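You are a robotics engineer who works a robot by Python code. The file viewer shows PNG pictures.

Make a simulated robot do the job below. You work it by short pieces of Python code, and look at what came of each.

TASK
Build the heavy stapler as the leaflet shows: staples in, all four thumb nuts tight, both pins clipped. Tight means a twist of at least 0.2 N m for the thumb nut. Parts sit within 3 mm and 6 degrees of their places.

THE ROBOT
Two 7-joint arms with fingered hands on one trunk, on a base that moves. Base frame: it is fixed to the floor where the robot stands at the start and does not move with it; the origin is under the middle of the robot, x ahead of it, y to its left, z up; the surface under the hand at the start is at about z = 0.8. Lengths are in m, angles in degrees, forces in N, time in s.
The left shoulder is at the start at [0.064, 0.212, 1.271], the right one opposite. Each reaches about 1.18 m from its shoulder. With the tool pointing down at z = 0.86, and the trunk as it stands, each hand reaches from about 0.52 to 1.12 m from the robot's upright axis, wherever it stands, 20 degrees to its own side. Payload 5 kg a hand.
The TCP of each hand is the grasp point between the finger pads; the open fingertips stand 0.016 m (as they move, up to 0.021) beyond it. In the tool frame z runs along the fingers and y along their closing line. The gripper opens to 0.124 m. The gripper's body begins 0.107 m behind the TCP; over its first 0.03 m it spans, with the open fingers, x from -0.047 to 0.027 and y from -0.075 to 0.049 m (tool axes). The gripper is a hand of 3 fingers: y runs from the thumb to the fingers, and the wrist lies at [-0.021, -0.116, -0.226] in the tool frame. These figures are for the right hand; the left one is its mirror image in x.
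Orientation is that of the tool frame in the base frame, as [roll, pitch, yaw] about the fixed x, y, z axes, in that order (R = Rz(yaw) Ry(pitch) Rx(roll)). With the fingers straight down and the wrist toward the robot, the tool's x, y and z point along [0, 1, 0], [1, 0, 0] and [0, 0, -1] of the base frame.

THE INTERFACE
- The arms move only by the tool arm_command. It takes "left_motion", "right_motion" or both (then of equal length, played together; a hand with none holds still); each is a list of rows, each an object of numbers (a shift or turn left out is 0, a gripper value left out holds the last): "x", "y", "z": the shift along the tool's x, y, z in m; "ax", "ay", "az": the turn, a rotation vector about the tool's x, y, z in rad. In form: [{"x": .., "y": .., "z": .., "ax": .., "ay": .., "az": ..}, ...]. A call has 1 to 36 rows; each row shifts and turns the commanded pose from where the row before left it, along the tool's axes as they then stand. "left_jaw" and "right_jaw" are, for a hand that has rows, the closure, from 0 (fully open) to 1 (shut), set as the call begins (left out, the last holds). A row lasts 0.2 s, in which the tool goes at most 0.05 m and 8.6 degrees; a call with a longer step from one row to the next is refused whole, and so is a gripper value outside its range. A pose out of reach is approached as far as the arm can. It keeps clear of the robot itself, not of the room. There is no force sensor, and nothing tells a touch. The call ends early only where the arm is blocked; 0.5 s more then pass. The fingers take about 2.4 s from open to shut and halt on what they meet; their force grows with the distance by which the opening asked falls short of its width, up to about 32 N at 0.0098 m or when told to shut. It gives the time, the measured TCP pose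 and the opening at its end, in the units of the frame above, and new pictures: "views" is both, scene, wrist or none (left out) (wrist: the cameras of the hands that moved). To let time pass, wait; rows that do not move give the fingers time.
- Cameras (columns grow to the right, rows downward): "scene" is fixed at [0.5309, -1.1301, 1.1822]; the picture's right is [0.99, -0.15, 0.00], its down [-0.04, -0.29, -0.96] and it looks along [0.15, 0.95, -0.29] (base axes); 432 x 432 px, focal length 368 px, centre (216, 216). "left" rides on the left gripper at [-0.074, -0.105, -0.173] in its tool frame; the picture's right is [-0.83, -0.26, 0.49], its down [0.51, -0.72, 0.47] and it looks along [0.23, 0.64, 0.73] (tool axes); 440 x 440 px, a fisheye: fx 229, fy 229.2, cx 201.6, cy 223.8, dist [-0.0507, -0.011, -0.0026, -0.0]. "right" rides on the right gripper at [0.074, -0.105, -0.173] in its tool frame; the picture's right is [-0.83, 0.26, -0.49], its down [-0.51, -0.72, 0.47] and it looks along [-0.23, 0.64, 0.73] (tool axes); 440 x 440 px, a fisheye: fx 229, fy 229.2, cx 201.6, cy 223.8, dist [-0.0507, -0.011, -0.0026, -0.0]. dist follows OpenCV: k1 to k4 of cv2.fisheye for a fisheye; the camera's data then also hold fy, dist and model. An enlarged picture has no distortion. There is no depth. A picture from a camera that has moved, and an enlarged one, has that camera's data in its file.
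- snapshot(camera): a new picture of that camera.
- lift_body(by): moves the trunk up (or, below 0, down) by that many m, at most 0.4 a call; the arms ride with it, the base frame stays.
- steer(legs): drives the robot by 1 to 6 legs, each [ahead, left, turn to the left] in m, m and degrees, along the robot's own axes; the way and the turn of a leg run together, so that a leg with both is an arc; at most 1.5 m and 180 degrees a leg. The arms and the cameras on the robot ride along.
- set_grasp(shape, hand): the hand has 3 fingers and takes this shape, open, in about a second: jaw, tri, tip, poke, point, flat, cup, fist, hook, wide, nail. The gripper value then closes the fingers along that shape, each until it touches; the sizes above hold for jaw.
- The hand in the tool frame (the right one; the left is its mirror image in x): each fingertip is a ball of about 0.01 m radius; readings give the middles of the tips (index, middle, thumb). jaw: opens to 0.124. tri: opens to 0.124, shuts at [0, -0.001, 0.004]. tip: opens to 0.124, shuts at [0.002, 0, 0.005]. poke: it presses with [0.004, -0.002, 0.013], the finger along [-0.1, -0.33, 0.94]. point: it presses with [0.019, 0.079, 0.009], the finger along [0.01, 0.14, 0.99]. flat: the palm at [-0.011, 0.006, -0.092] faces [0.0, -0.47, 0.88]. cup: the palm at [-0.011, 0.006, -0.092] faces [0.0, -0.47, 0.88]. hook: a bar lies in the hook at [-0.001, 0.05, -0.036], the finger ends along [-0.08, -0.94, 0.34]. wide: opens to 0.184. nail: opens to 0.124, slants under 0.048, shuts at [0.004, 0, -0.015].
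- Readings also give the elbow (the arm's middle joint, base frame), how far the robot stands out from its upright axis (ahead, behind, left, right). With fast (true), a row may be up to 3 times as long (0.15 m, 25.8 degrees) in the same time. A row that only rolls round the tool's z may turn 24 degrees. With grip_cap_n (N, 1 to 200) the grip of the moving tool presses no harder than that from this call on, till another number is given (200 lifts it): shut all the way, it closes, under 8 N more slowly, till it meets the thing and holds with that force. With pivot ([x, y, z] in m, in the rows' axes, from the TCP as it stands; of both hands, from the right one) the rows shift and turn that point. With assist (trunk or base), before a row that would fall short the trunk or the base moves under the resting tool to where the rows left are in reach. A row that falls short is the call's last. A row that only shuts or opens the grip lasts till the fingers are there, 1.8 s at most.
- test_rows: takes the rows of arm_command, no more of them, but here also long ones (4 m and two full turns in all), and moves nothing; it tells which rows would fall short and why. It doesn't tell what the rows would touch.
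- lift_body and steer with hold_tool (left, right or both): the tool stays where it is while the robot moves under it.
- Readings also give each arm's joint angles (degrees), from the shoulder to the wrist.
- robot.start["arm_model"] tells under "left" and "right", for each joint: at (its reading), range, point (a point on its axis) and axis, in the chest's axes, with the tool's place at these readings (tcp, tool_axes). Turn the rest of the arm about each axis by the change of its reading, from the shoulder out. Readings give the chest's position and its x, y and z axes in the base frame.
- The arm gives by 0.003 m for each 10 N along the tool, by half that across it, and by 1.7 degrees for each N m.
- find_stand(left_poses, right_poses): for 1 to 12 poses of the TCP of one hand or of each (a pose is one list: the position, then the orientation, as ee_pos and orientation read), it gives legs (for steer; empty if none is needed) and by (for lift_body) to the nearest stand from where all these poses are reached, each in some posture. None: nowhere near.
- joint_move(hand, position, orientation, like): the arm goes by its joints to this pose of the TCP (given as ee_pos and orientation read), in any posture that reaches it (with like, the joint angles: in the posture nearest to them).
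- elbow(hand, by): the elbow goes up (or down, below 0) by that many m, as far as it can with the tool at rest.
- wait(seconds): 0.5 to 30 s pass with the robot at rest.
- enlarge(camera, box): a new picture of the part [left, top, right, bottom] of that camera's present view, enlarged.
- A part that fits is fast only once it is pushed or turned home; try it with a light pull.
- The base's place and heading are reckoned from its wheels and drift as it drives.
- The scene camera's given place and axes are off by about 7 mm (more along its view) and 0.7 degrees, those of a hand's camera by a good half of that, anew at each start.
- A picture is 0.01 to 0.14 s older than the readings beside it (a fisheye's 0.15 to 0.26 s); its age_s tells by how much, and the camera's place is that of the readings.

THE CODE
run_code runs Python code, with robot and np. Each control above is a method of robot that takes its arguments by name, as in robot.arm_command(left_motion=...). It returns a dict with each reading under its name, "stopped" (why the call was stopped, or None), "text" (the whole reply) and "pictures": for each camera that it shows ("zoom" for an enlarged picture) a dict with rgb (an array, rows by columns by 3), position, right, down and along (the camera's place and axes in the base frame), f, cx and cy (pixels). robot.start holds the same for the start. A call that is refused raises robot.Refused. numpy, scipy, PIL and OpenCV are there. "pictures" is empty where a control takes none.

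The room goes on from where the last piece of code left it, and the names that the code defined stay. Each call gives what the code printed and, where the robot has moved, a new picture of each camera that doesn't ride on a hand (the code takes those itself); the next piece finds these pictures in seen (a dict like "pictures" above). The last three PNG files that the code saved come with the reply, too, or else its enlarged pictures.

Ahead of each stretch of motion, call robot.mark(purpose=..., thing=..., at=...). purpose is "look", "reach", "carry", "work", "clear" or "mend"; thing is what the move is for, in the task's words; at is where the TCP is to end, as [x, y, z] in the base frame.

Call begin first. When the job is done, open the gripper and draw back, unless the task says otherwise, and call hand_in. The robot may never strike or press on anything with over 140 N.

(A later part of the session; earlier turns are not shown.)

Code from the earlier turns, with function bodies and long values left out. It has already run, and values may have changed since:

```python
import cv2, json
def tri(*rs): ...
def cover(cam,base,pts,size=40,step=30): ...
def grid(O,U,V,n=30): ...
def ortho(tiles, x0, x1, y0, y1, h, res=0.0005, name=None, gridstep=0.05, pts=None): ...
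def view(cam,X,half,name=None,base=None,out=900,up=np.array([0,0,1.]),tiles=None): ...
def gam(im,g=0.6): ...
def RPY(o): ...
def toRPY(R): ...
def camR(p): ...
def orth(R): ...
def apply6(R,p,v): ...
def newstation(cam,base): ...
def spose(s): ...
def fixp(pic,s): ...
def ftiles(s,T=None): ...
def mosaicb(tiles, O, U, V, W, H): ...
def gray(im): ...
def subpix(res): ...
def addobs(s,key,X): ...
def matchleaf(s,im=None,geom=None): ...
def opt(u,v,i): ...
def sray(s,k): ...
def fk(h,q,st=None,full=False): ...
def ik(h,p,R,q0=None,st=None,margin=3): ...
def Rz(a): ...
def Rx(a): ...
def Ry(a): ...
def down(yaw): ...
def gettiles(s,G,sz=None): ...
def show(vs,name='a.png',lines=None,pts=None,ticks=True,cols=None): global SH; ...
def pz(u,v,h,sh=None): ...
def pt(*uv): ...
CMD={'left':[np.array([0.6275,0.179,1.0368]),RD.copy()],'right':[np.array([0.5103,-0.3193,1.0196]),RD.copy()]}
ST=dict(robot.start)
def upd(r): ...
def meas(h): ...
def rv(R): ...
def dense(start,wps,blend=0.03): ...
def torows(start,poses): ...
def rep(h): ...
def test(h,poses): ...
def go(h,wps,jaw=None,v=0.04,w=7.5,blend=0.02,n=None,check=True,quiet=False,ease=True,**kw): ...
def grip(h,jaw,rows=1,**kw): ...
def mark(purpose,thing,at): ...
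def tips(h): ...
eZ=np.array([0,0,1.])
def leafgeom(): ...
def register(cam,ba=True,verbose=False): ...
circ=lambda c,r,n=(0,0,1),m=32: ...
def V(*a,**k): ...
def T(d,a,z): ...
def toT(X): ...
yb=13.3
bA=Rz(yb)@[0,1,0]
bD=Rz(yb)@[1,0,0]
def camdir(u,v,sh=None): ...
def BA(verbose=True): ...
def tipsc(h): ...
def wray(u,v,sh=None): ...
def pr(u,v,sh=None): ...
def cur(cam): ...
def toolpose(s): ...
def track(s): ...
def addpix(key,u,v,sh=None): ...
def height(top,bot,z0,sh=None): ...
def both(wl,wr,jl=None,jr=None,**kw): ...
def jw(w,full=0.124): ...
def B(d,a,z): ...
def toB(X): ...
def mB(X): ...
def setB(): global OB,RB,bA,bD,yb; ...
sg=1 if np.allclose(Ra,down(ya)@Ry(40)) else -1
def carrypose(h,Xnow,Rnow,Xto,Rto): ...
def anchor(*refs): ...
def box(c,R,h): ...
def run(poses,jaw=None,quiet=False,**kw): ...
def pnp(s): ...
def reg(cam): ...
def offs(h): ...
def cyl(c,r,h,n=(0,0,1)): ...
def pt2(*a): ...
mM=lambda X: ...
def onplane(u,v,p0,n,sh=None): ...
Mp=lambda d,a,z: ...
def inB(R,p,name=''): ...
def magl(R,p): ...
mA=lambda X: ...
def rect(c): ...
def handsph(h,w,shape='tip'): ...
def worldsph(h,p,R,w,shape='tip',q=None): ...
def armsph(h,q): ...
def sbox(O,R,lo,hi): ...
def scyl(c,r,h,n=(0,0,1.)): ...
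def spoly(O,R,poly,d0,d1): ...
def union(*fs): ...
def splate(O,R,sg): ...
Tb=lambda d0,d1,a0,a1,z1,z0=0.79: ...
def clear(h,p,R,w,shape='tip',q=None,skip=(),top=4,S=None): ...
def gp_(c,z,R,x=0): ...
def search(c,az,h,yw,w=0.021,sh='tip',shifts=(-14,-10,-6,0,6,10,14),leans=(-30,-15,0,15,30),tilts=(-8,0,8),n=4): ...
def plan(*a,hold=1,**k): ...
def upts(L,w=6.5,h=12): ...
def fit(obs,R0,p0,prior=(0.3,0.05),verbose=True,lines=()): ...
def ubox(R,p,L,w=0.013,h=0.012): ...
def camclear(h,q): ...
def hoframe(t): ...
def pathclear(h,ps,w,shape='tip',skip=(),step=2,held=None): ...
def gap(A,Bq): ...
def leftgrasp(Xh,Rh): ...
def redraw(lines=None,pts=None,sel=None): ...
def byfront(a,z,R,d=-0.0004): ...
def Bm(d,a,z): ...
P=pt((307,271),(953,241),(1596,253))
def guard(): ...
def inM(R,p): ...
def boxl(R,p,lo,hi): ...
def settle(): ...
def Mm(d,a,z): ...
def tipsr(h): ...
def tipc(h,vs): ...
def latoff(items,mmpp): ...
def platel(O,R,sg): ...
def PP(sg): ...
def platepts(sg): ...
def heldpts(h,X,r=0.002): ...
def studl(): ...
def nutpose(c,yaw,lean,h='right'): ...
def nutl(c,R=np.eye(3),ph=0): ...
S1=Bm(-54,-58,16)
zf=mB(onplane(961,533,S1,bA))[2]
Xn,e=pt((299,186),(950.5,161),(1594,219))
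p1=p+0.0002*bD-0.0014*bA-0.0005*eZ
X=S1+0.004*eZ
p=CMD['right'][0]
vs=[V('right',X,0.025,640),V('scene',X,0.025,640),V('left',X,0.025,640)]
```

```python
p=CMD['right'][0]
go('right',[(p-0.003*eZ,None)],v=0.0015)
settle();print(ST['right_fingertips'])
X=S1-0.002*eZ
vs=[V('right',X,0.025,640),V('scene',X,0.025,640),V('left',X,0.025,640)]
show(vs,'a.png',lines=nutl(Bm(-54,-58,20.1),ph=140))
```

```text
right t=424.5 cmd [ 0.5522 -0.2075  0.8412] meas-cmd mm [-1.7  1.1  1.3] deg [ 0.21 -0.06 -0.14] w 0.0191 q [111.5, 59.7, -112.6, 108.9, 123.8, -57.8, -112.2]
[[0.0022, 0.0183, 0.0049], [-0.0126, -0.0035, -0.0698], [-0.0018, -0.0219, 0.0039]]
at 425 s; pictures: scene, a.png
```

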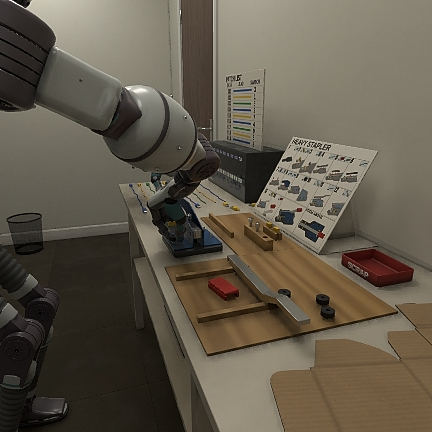

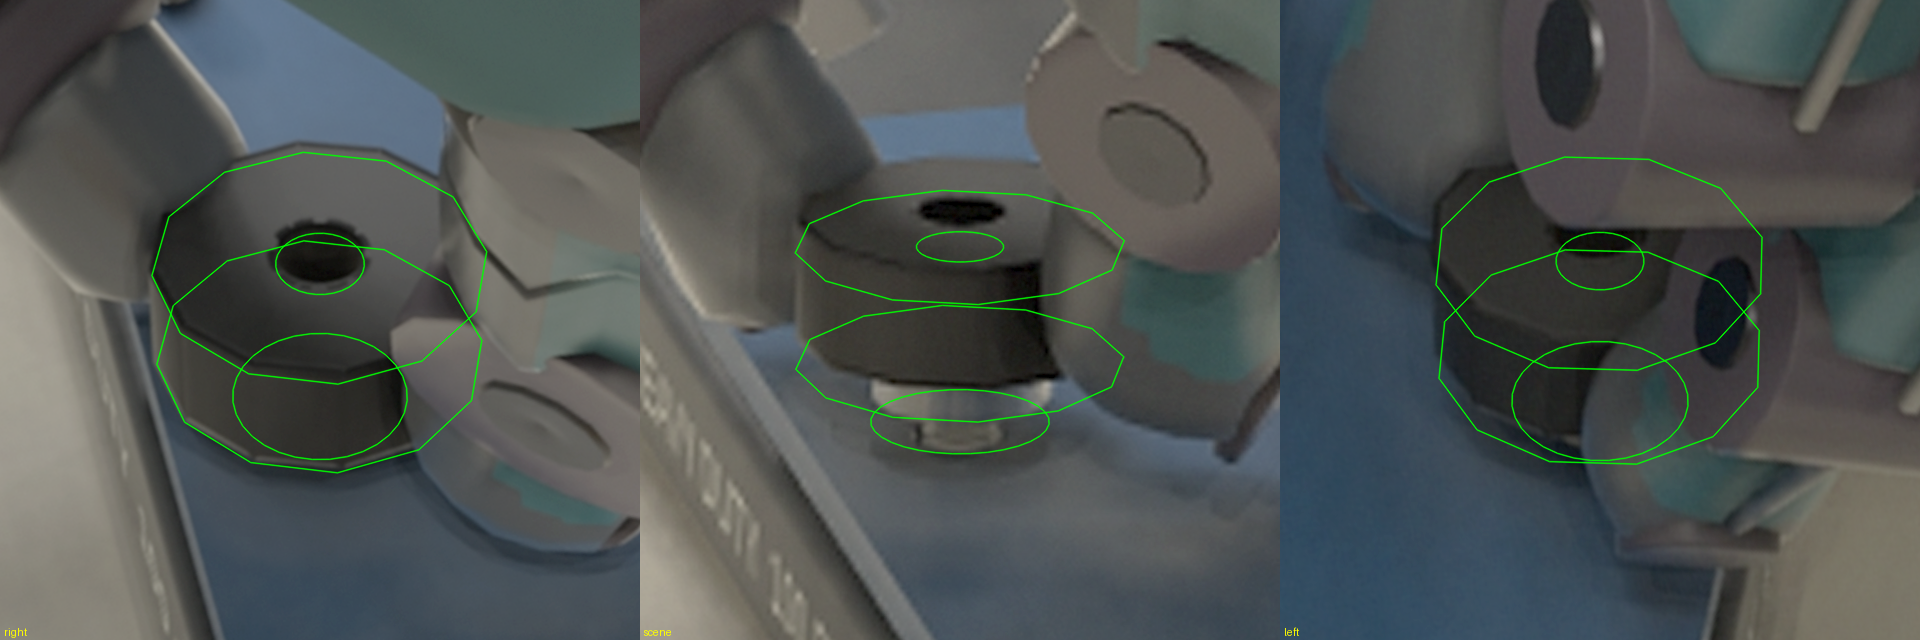

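```python
def turn(h,piv,ang,dz=0,w=7.5,ease=True):
    p,R=CMD[h];n=int(np.ceil(abs(ang)/w))+(2 if ease else 0)
    u=np.linspace(0,1,n+1)[1:]
    if ease:
        e=1.5/n;v=1/(1-e);u=np.where(u<e,v*u**2/(2*e),np.where(u>1-e,1-v*(1-u)**2/(2*e),v*(u-e/2)))
    return [(piv+Rz(ang*s)@(p-piv)+dz*s*eZ,Rz(ang*s)@R) for s in u]
p,R=CMD['right'];tp=tipsc('right');piv=(tp[0]+tp[2])/2;print(mB(piv),mB((tips('right')[0]+tips('right')[2])/2))
mark('work','thumb nut',p)
ps=turn('right',piv,-65,dz=0.0008)
pathclear('right',ps,0.02,skip=('base',))
run({'right':ps+[ps[-1]]},grip_cap_n=8)
settle();print(ST['right_fingertips'])
vs=[V('right',X,0.025,640),V('scene',X,0.025,640),V('left',X,0.025,640)]
show(vs,'a.png',lines=nutl(Bm(-54,-58,23.1),ph=140-65))
```

```text
[-51.7 -58.6  18.7] [-53.2 -57.   19.8]
right 11 rows; ik err 0.0 end q [ 75.  70. -75. 127.  63. -41. -19.] cam 76 [('plateA', (1.8, 10)), ('spring2', (9.0, 10)), ('cover', (14.4, 10)), ('mag', (14.8, 0))]
right t=427.7 cmd [ 0.5538 -0.206   0.842 ] meas-cmd mm [ 0.5  0.5 -0.5] deg [ 0.15  0.16 -0.14] w 0.0189 q [113.9, 68.8, -118.7, 127.3, 59.2, -28.4, -6.8]
[[0.0031, 0.0163, 0.0054], [-0.0127, -0.0027, -0.0712], [-0.0001, -0.0233, 0.0036]]
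at 428 s; pictures: scene, a.png
```

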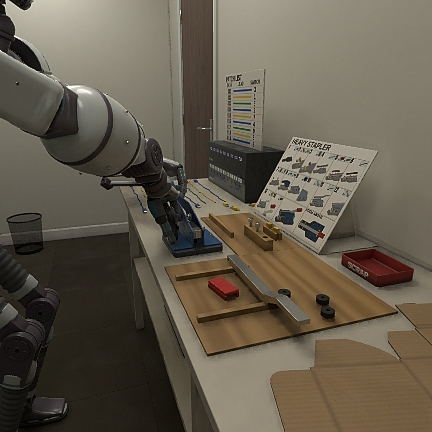

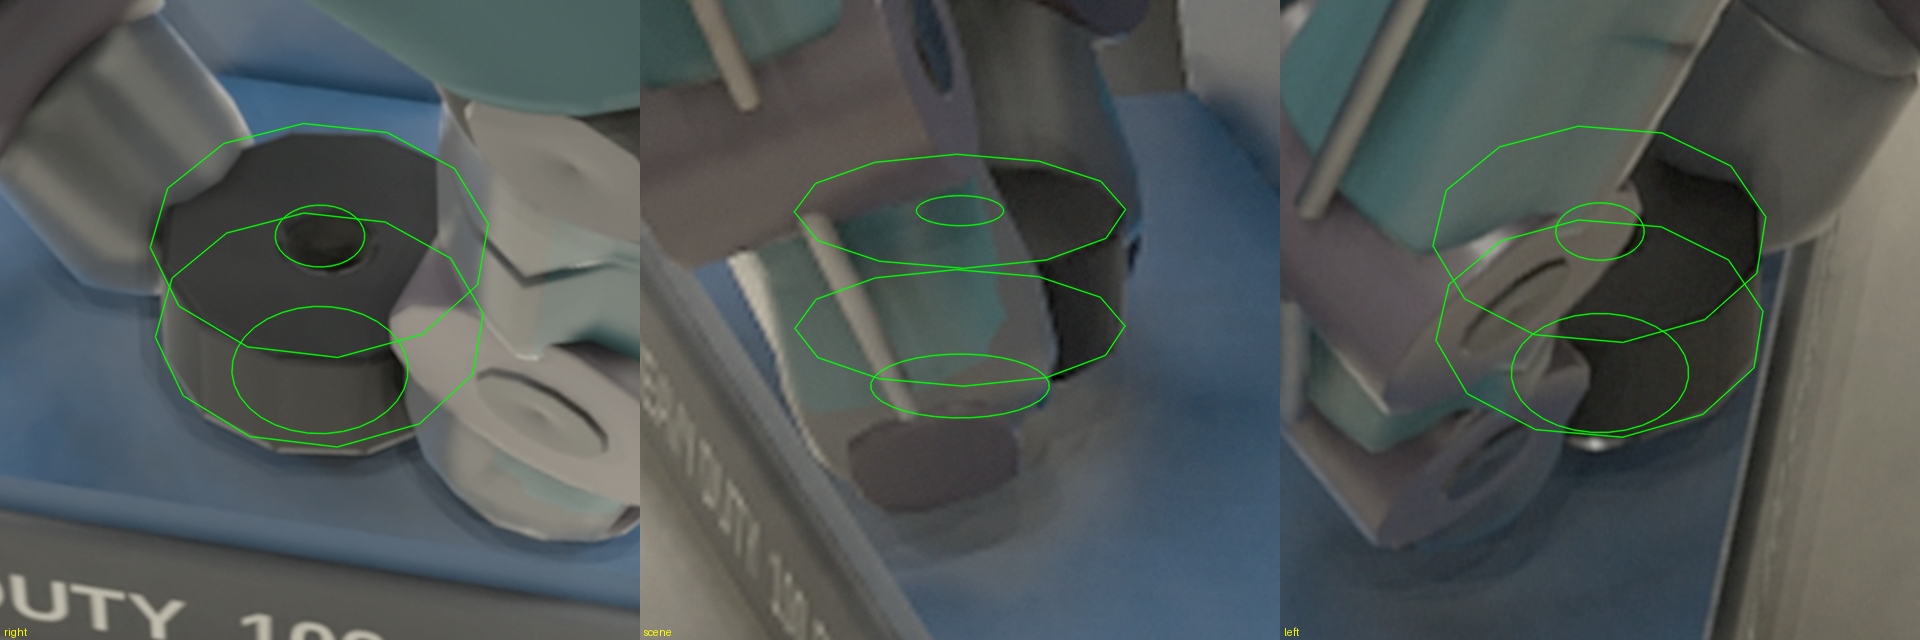

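```python
TIPP=np.array([0.019,0.079,0.0]) # ball centre in 'point'
def pointpose(c,yaw,tilt=12,lean=0,h='right'):
    R=down(yaw)@Rx(-tilt)@Ry(sg*lean);return c-R@(TIPP*[1 if h=='right' else -1,1,1]),R
pP,RP=pointpose(Bm(-54-9.5,-58,23+9.5+22),yb+10)
print(RP@[0.01,0.14,0.99],mB(pP))
p,R=CMD['right']
wps=[(p+0.022*eZ,None,0.012),(p+0.04*eZ-0.035*bD,down(50)),(pP,RP)]
ps=plan('right',wps,v=0.03);pathclear('right',ps,0.034,step=1)
mark('clear','thumb nut',pP)
grip('right',jw(0.033),grip_cap_n=12,quiet=True)
go('right',wps,v=0.03)
upd(robot.set_grasp(shape='point',hand='right'))
settle();reg('right');print(ST['right_fingertips'])
tr=tipsr('right');print(mB(tr[0]))
vs=[V('right',S1+0.02*eZ,0.04,640),V('scene',S1+0.02*eZ,0.04,640),V('scene',S1+0.06*eZ-0.07*bD,0.14,640)]
show(vs,'a.png',lines=nutl(Bm(-54,-58,22.75),ph=140-65),pts=tr)
```

```text
[ 0.3122  0.1419 -0.9393] [-136.3  -90.1   38.1]
right 12 rows; ik err 4.0 end q [ 36.  84. -48. 141.  13. -38.  63.] cam 108 [('plateA', (1.8, 0)), ('spring2', (9.0, 0)), ('base', (12.6, 0)), ('cover', (12.8, 1))]
right t=432.7 cmd [ 0.4786 -0.2575  0.8563] meas-cmd mm [-0.5  1.2 -1.6] deg [ 0.15  0.17 -0.37] w 0.0334 q [94.4, 85.1, -109.2, 141.6, 5.5, -39.4, 73.4]
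right leaf pts 110 true-cmd mm [-1.9  0.3 -0.7] deg [ 0.12  0.14 -0.25]
[[0.0195, 0.0769, -0.0006], [-0.0141, -0.0089, -0.0694], [0.0228, 0.0374, -0.0327]]
[-67.3 -57.5  53.9]
at 435 s; pictures: scene, a.png
```

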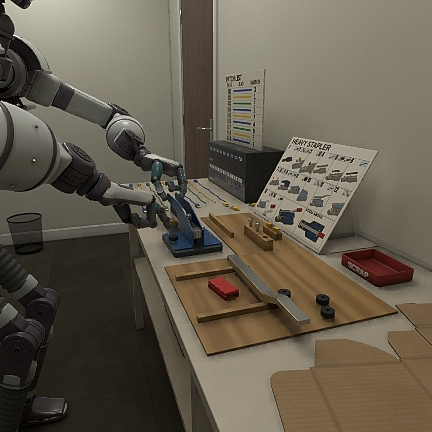

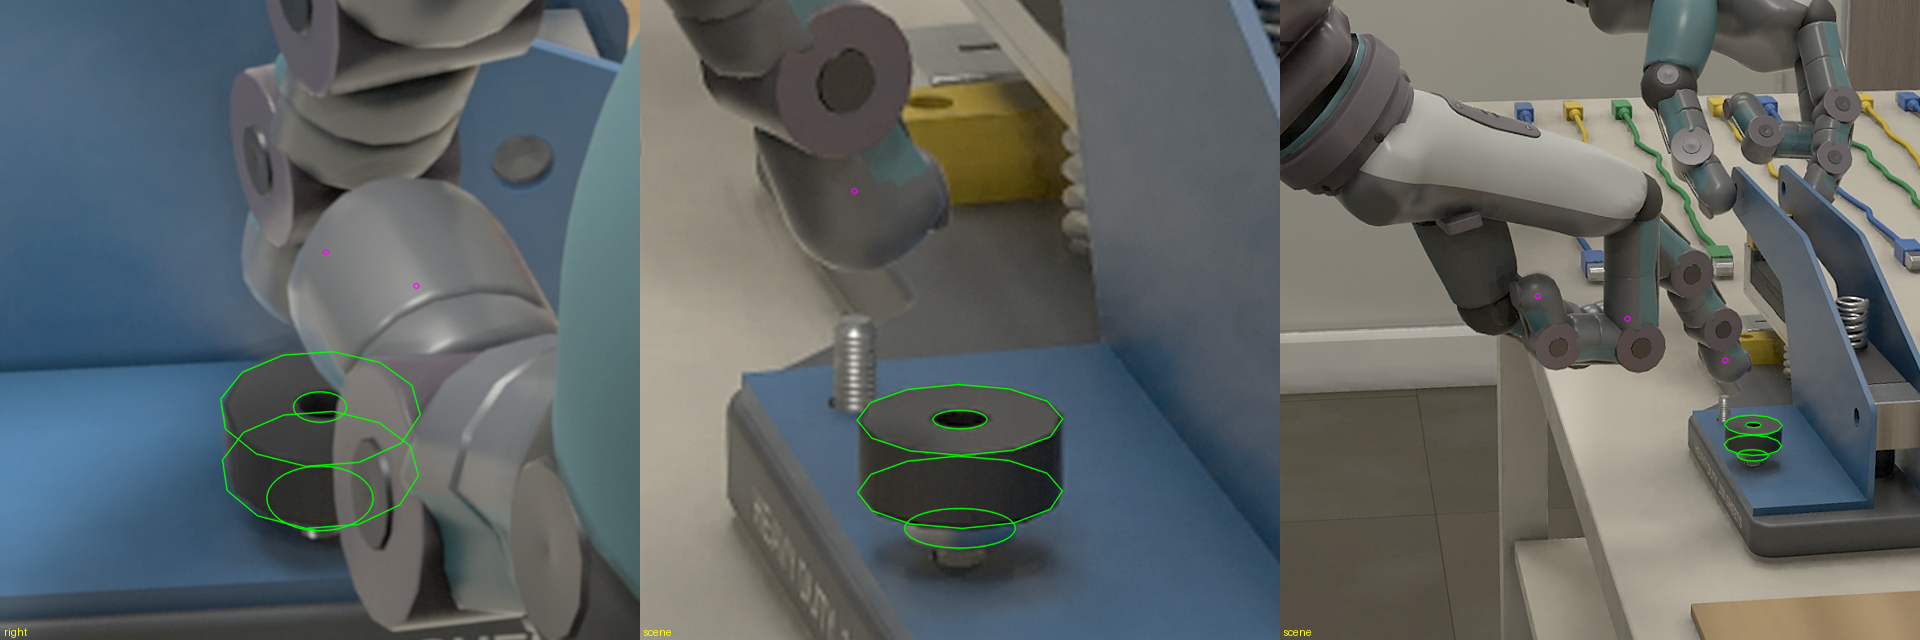

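```python
def crank(h,c,r,th0,turns,dz,step=30):
    R=CMD[h][1];n=int(round(turns*360/step));out=[]
    for i in range(1,n+1):
        th=np.radians(th0-step*i);out.append((c+r*(np.cos(th)*bD+np.sin(th)*bA)+dz*i/n*eZ,R))
    return out
p,R=CMD['right']
cc=p+Bm(-54,-58,30.3)-Bm(-66.7,-57.5,54.0)   # TCP for tip centred on the nut, pressed 2 mm
st=cc-0.009*bD
ps=plan('right',[(st+0.006*eZ,None,0.012),(st,None,0.004)],blend=0)+crank('right',cc,0.009,180,1,-0.0018)
mark('work','thumb nut',st)
assert test('right',ps)
run({'right':ps+[ps[-1]]})
settle();print(ST['right_fingertips'],mB(tips('right')[0]))
X=S1-0.002*eZ
vs=[V('right',X,0.025,640),V('scene',X,0.025,640),V('left',X,0.025,640)]
show(vs,'a.png',lines=nutl(Bm(-54,-58,22.75),ph=75))
```

```text
right t=439.0 cmd [ 0.4823 -0.2572  0.8308] meas-cmd mm [-0.5  1.2  0.3] deg [ 0.38 -0.39 -0.57] w 0.1189 q [90.3, 83.2, -108.1, 139.3, 0.2, -38.9, 77.4]
[[0.0191, 0.0775, 0.0], [-0.0141, -0.0089, -0.0694], [0.0228, 0.0374, -0.0327]] [-61.4 -58.5  30.4]
at 440 s; pictures: scene, a.png
```

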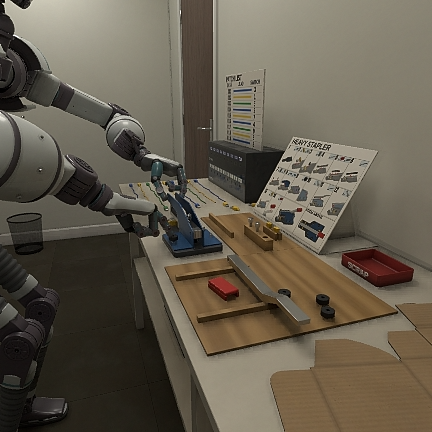

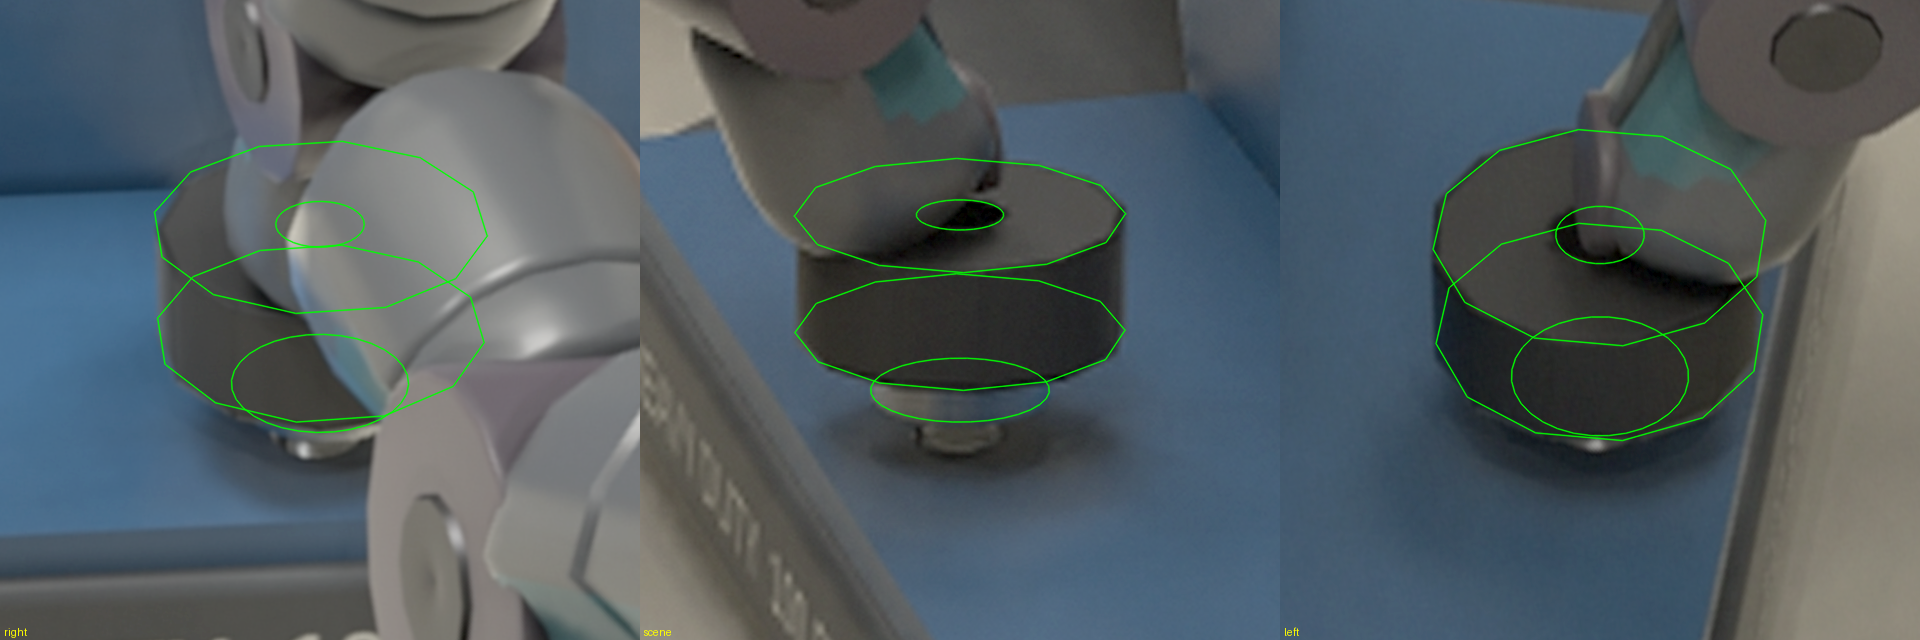

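```python
def nutphase(v,c,z=0.0):
    # unwrap the top outline: radial edge strength against angle, best 12-gon phase
    g=cv2.GaussianBlur(cv2.cvtColor(v['rgb'],cv2.COLOR_RGB2GRAY).astype(np.float32),(0,0),1.5);gx=cv2.Sobel(g,cv2.CV_32F,1,0);gy=cv2.Sobel(g,cv2.CV_32F,0,1);G=np.sqrt(np.hypot(gx,gy))
    best=[]
    for ph in np.arange(0,30,1.5):
        b=0
        for dz in np.arange(-1,1.01,0.25):
          L=nutl(c+dz/1000*eZ,ph=ph)[:2];pts=np.concatenate([l[i]+(l[i+1]-l[i])*np.linspace(0,1,10)[:,None] for l in L for i in range(12)])
          uv=P(v,pts)
          for du in range(-8,9,2):
            s=cv2.remap(G,(uv[:,0]+du-.5).astype(np.float32)[None],(uv[:,1]-.5).astype(np.float32)[None],cv2.INTER_LINEAR).mean()
            if s>b:b=s;arg=(dz,du)
        best.append((round(float(b),3),ph,arg))
    return max(best),min(best)[0]
c=Bm(-54,-58,22.75)
v0=[V('left',c,0.018,640,g=0.45),V('scene',c-0.004*eZ,0.018,640,g=0.45)]
print([nutphase(v,c) for v in v0])
cc=CMD['right'][0]+0.009*bD
ps=crank('right',cc,0.009,180,0.125,0,step=15)
run({'right':ps+[ps[-1]]});settle();print(mB(tips('right')[0]))
v1=[V('left',c,0.018,640,g=0.45),V('scene',c-0.004*eZ,0.018,640,g=0.45)]
print([nutphase(v,c) for v in v1])
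show(v0+v1,'a.png',cols=2)
```

```text
[((3.889, np.float64(22.5), (np.float64(0.0), -8)), 3.4), ((3.75, np.float64(27.0), (np.float64(0.0), 4)), 3.56)]
right t=440.6 cmd [ 0.4835 -0.2504  0.8308] meas-cmd mm [-1.5  0.6  0.6] deg [ 0.54 -0.53 -0.77] w 0.1191 q [94.2, 82.1, -112.2, 139.5, -0.7, -40.0, 79.0]
[-61.3 -54.2  29. ]
[((3.59, np.float64(7.5), (np.float64(0.0), -8)), 3.164), ((4.121, np.float64(6.0), (np.float64(0.0), 2)), 3.913)]
at 441 s; pictures: scene, a.png
```

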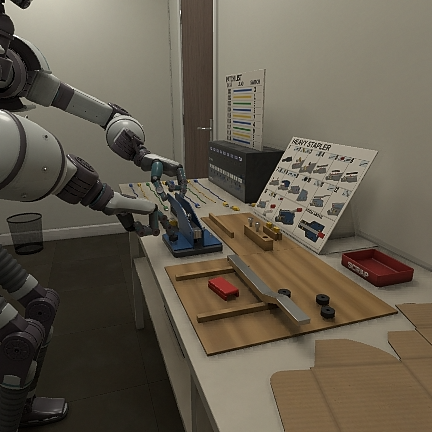

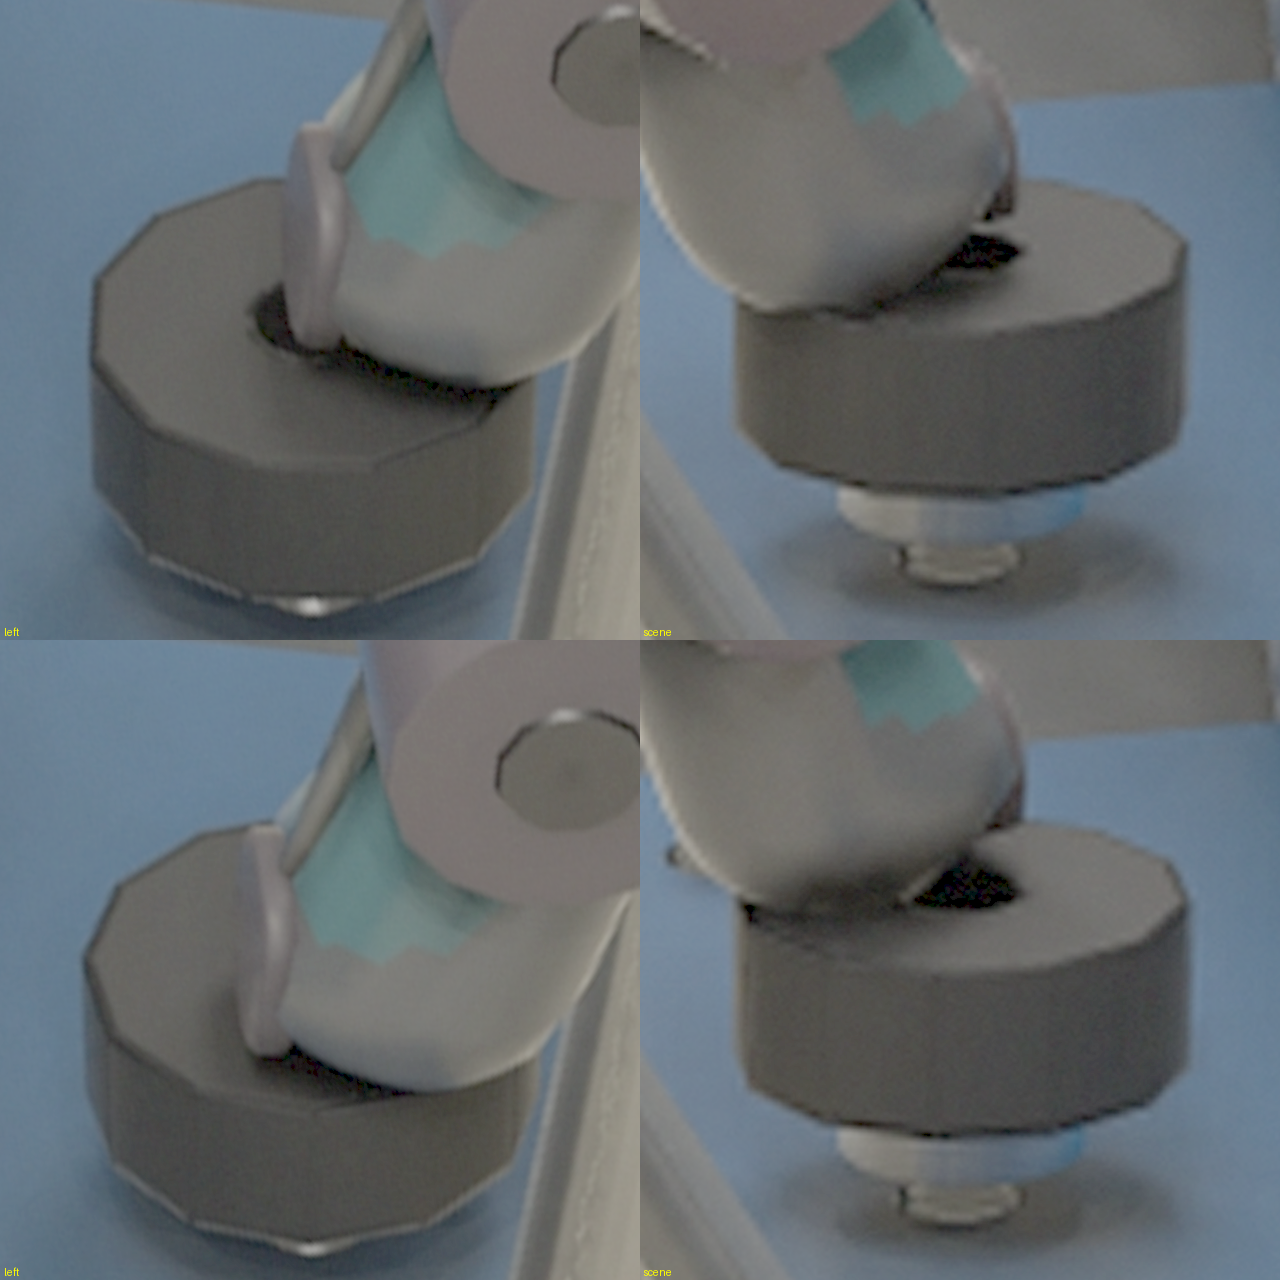

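```python
def hubz(d,a,v=None,half=0.012):
    # height of the knob's lower edge and the hub's lower edge, from the scene camera
    v=v or V('scene',Bm(d,a,9),half,480,g=0.6);g=cv2.cvtColor(v['rgb'],cv2.COLOR_RGB2GRAY).astype(np.float32)
    al=v['along'][:2]/np.linalg.norm(v['along'][:2]);al=np.r_[al,0];zs=np.arange(1,16,0.02);out=[]
    for r,zr in((0.0126,(6,15.5)),(0.007,(2,10))):
        uv=P(v,Bm(d,a,0)-r*al+zs[:,None]*eZ/1000);prof=np.mean([cv2.remap(g,(uv[:,0]+du).astype(np.float32)[None],uv[:,1].astype(np.float32)[None],cv2.INTER_CUBIC)[0] for du in range(-40,41,4)],0)
        from scipy.ndimage import gaussian_filter1d as gf
        dp=gf(prof,10,order=1);m=(zs>zr[0])&(zs<zr[1]);out.append(round(float(zs[m][np.argmin(dp[m]) if r>0.01 else np.argmax(dp[m])]),2))
    return out
print(hubz(-54,-58));th=135;vv=[]
for i in range(4):
    ps=crank('right',cc,0.009,th,12/360,0,step=12);th-=12
    run({'right':ps+[ps[-1]]},quiet=True);settle()
    v=V('left',c,0.018,480,g=0.45);vv.append(v);print(th,nutphase(v,c),hubz(-54,-58))
show(vv,'a.png',cols=4)
```

```text
[12.76, 5.72]
123 ((3.918, np.float64(9.0), (np.float64(0.0), -8)), 3.451) [12.74, 5.74]
111 ((4.343, np.float64(9.0), (np.float64(-0.5), -4)), 4.006) [12.76, 5.74]
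99 ((3.316, np.float64(13.5), (np.float64(0.0), -8)), 3.146) [12.76, 5.74]
87 ((3.163, np.float64(15.0), (np.float64(-1.0), 0)), 2.995) [12.76, 5.74]
at 446 s; pictures: scene, a.png
```

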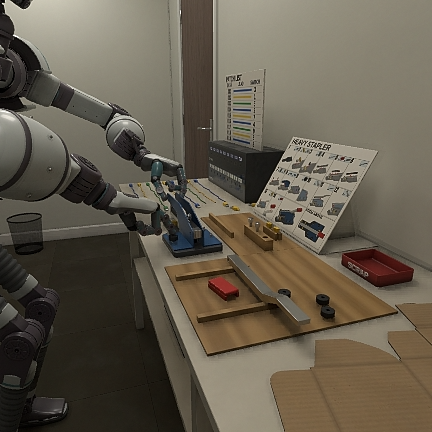

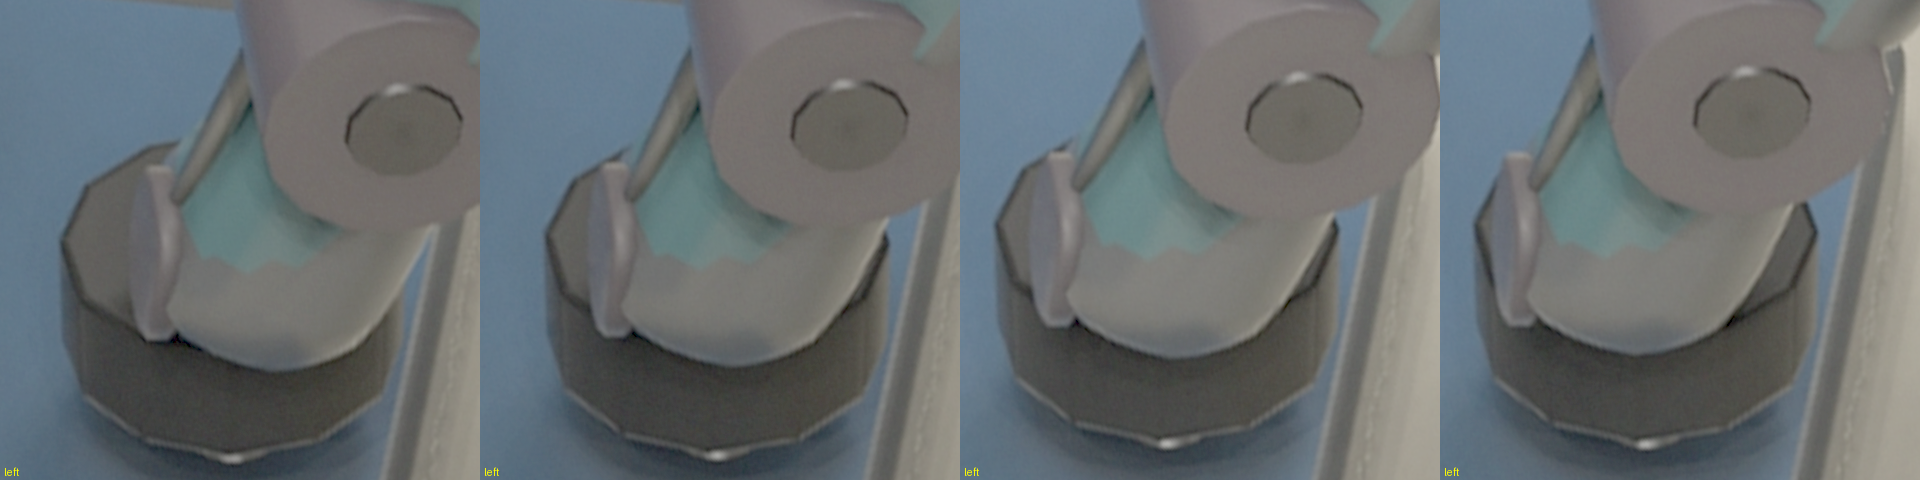

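```python
cc=cc-0.003*eZ
p,R=CMD['right'];run({'right':[(p-0.0015*eZ,R),(p-0.003*eZ,R)]},quiet=True)
vv=[]
for i in range(4):
    ps=crank('right',cc,0.0095,th,12/360,0,step=12);th-=12
    run({'right':ps+[ps[-1]]},quiet=True);settle()
    v=V('left',c,0.018,480,g=0.45);vv.append(v);print(th,nutphase(v,c),hubz(-54,-58),mB(tips('right')[0]),ST['right_fingertips'][0])
rep('right')
show(vv,'a.png',cols=4)
```

```text
75 ((2.818, np.float64(21.0), (np.float64(0.0), 2)), 2.647) [12.72, 5.74] [-51.4 -49.6  29.6] [0.0191, 0.0786, -0.0014]
63 ((2.737, np.float64(18.0), (np.float64(1.0), 8)), 2.556) [12.68, 5.72] [-49.5 -49.2  30.7] [0.019, 0.0774, 0.0]
51 ((2.721, np.float64(1.5), (np.float64(-1.0), 4)), 2.61) [12.68, 5.76] [-48.4 -50.4  29.7] [0.019, 0.0774, 0.0]
39 ((2.817, np.float64(7.5), (np.float64(-1.0), 2)), 2.688) [12.68, 5.76] [-47.9 -50.9  29.7] [0.0185, 0.0777, 0.0002]
right t=451.7 cmd [ 0.497  -0.2477  0.8278] meas-cmd mm [-3.6  1.7  2.9] deg [ 0.72 -0.67  0.03] w 0.0002 q [94.1, 80.8, -111.4, 138.1, 0.0, -39.2, 78.6]
at 452 s; pictures: scene, a.png
```

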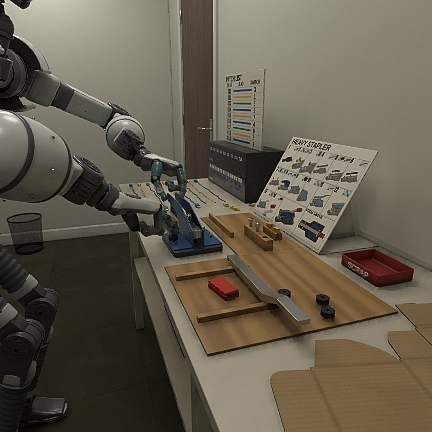

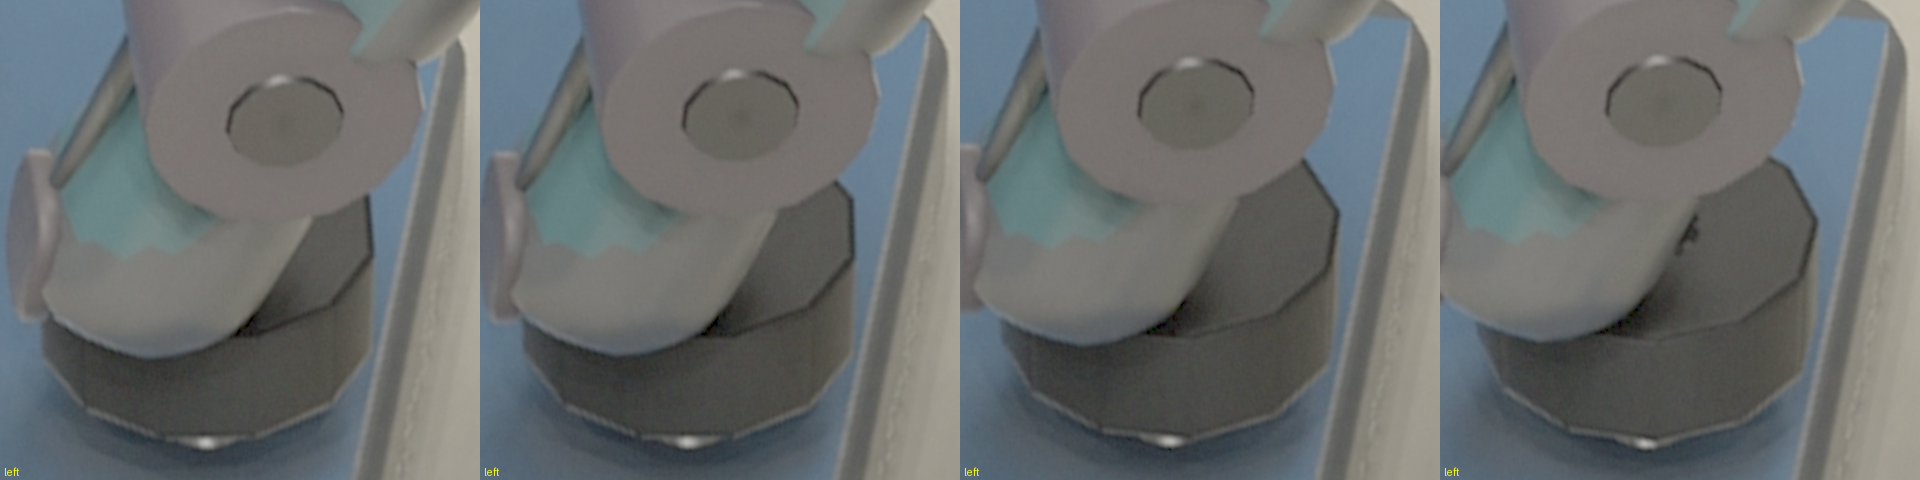

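```python
va=V('scene',Bm(-54,-58,12),0.018,640,g=0.5)
ps=crank('right',cc,0.0105,th,1,-0.0008,step=24)
run({'right':ps+[ps[-1]]});settle();cc=cc-0.0008*eZ
print(hubz(-54,-58),mB(tips('right')[0]))
vb=V('scene',Bm(-54,-58,12),0.018,640,g=0.5)
show([va,vb,V('left',c,0.018,640,g=0.45)],'a.png')
```

```text
right t=455.4 cmd [ 0.4976 -0.2469  0.827 ] meas-cmd mm [-1.7  1.6  3.5] deg [ 1.02 -0.88 -0.27] w 0.1191 q [92.5, 80.9, -109.7, 138.0, -0.5, -39.2, 79.2]
[12.26, 5.74] [-43.  -50.5  28.4]
at 456 s; pictures: scene, a.png
```

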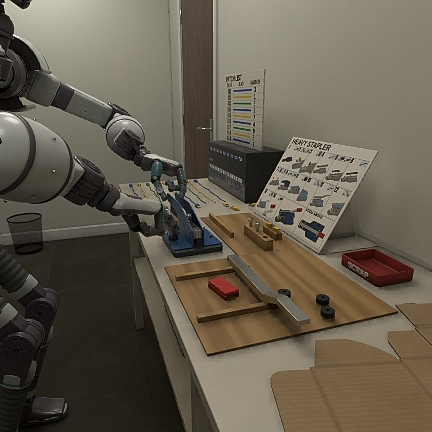

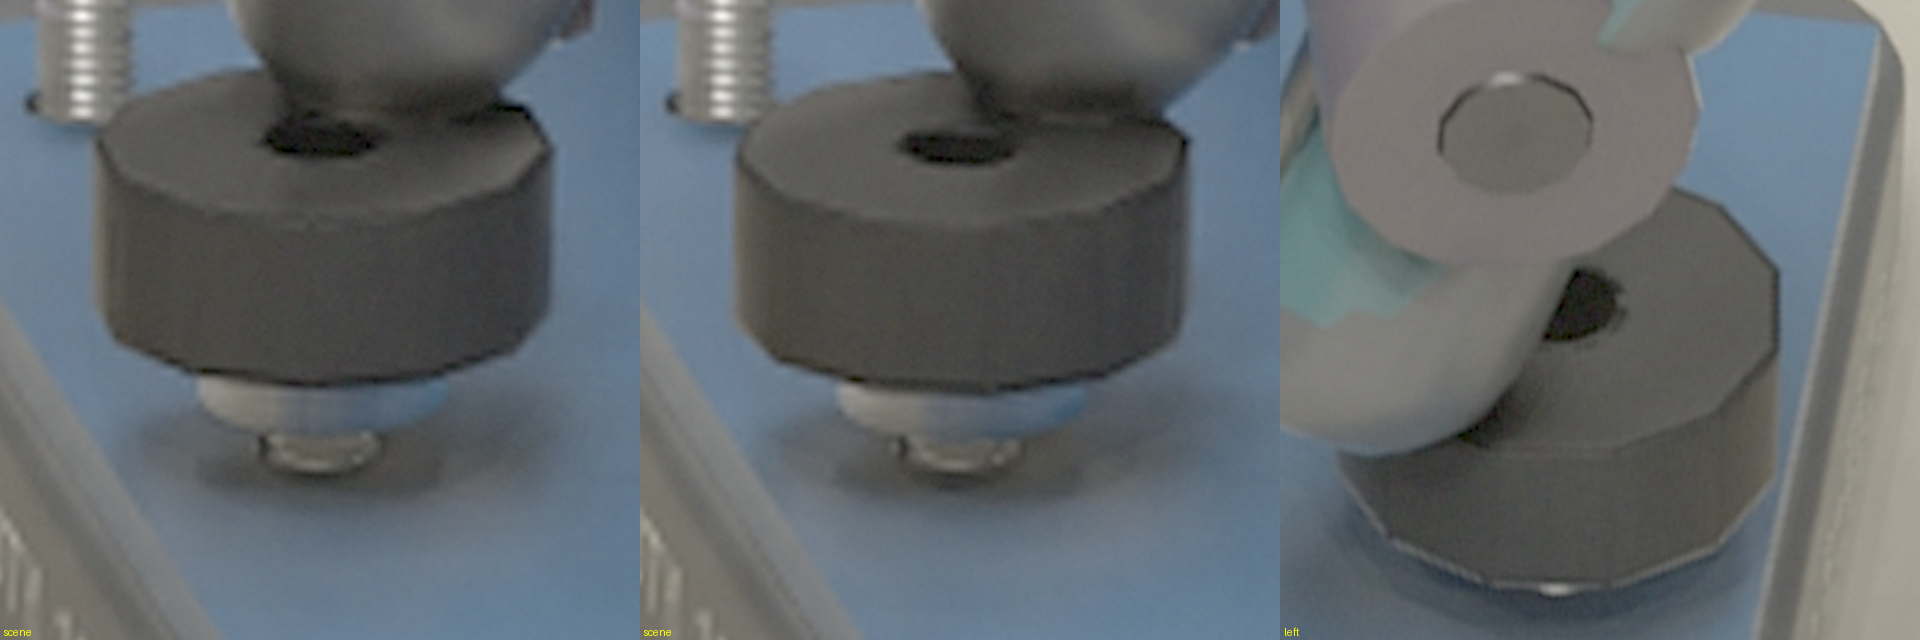

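```python
p,R=CMD['right']
c0=np.r_[cc[:2],0]  # TCP xy for a centred tip
zt=22.35
zoff=(Bm(0,0,54.0)[2]-pP[2])   # true tip z minus TCP z when free
def tcpz(z): return Bm(0,0,z)[2]-zoff
st=c0+0.025*bA+tcpz(zt-3.5)*eZ
go('right',[(np.r_[p[:2],tcpz(zt+11)],None),(np.r_[st[:2],tcpz(zt+10)],None),(st,None)],v=0.008,blend=0.004)
settle();reg('right');tr=tipsr('right');print(mB(tr[0]),mB(tips('right')[0]))
X=Bm(-54,-45,20)
vs=[V('right',X,0.03,640),V('scene',X,0.03,640),V('left',X,0.03,640)]
show(vs,'a.png',lines=nutl(Bm(-54,-58,zt),ph=75)+[circ(Bm(-54,-33,zt-3.5),0.0095,vs[1]['along']),(circ(Bm(-54,-33,zt-3.5),0.0095,vs[2]['along']),(255,0,0))],pts=tr[:1])
```

```text
right t=457.9 cmd [ 0.4856 -0.2308  0.8212] meas-cmd mm [-0.6  0.7 -0.4] deg [ 0.15  0.17 -0.37] w 0.0001 q [90.7, 78.5, -109.5, 139.0, -0.9, -43.0, 79.3]
right leaf pts 104 true-cmd mm [-0.6  1.6 -0.1] deg [ 0.12  0.07 -0.36]
[-51.9 -32.3  19.5] [-51.4 -31.8  17.8]
at 458 s; pictures: scene, a.png
```

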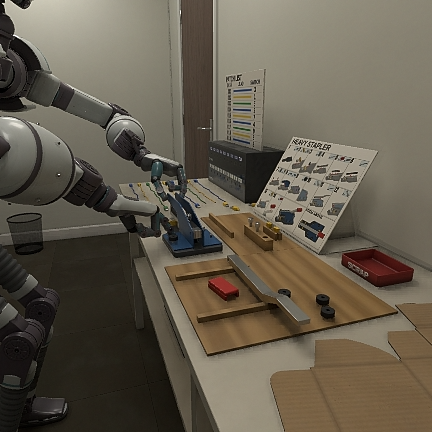

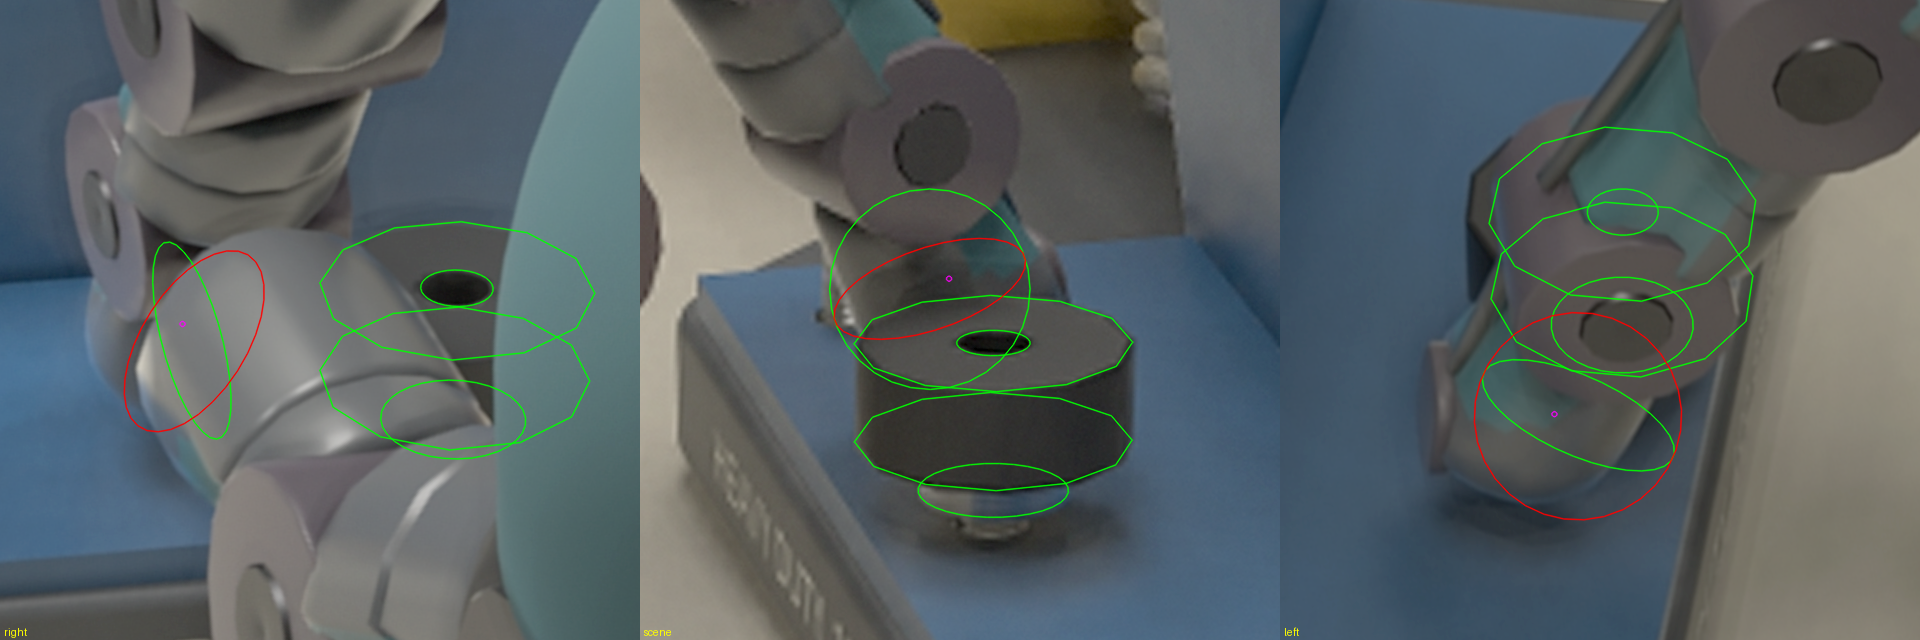

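```python
def orad(th,yawB,k=3.0):
    c=np.cos(np.radians(th-yawB));return (22.3-k+1.6*max(c,0)**2+(k+0.2)*max(-c,0)**2)/1000
def orbit(h,c,th0,turns,dz,yawB,k=3.0,step=20,rin=None,rout=None):
    R=CMD[h][1];n=int(round(turns*360/step));out=[]
    for i in range(1,n+1):
        th=th0-step*i;r=orad(th,yawB,k)
        if rin and i==1: r=(r+rin)/2
        if rout and i>=n-1: r=(r+rout)/2 if i==n-1 else rout
        out.append((c+r*(np.cos(np.radians(th))*bD+np.sin(np.radians(th))*bA)+dz*i/n*eZ,R))
    return out
co_=CMD['right'][0]-0.025*bA-0.0023*bD-0.0008*bA
ps=orbit('right',co_,90,1,-0.001,10,rin=0.025)
assert test('right',ps)
run({'right':ps+[ps[-1]]});settle();co_=co_-0.001*eZ
print(hubz(-54,-58),mB(tips('right')[0]),ST['right_fingertips'][0])
vb=V('scene',Bm(-54,-58,12),0.018,640,g=0.5)
show([va,vb,V('scene',Bm(-30,-70,12),0.07,640)],'a.png',lines=studl())
```

```text
right t=462.7 cmd [ 0.4848 -0.2376  0.8202] meas-cmd mm [-1.2  1.8 -1. ] deg [0.01 0.22 0.03] w 0.1194 q [93.5, 79.2, -112.7, 138.7, -1.6, -41.8, 79.8]
[12.16, 5.74] [-55.5 -38.1  17. ] [0.0186, 0.0773, -0.0001]
at 463 s; pictures: scene, a.png
```

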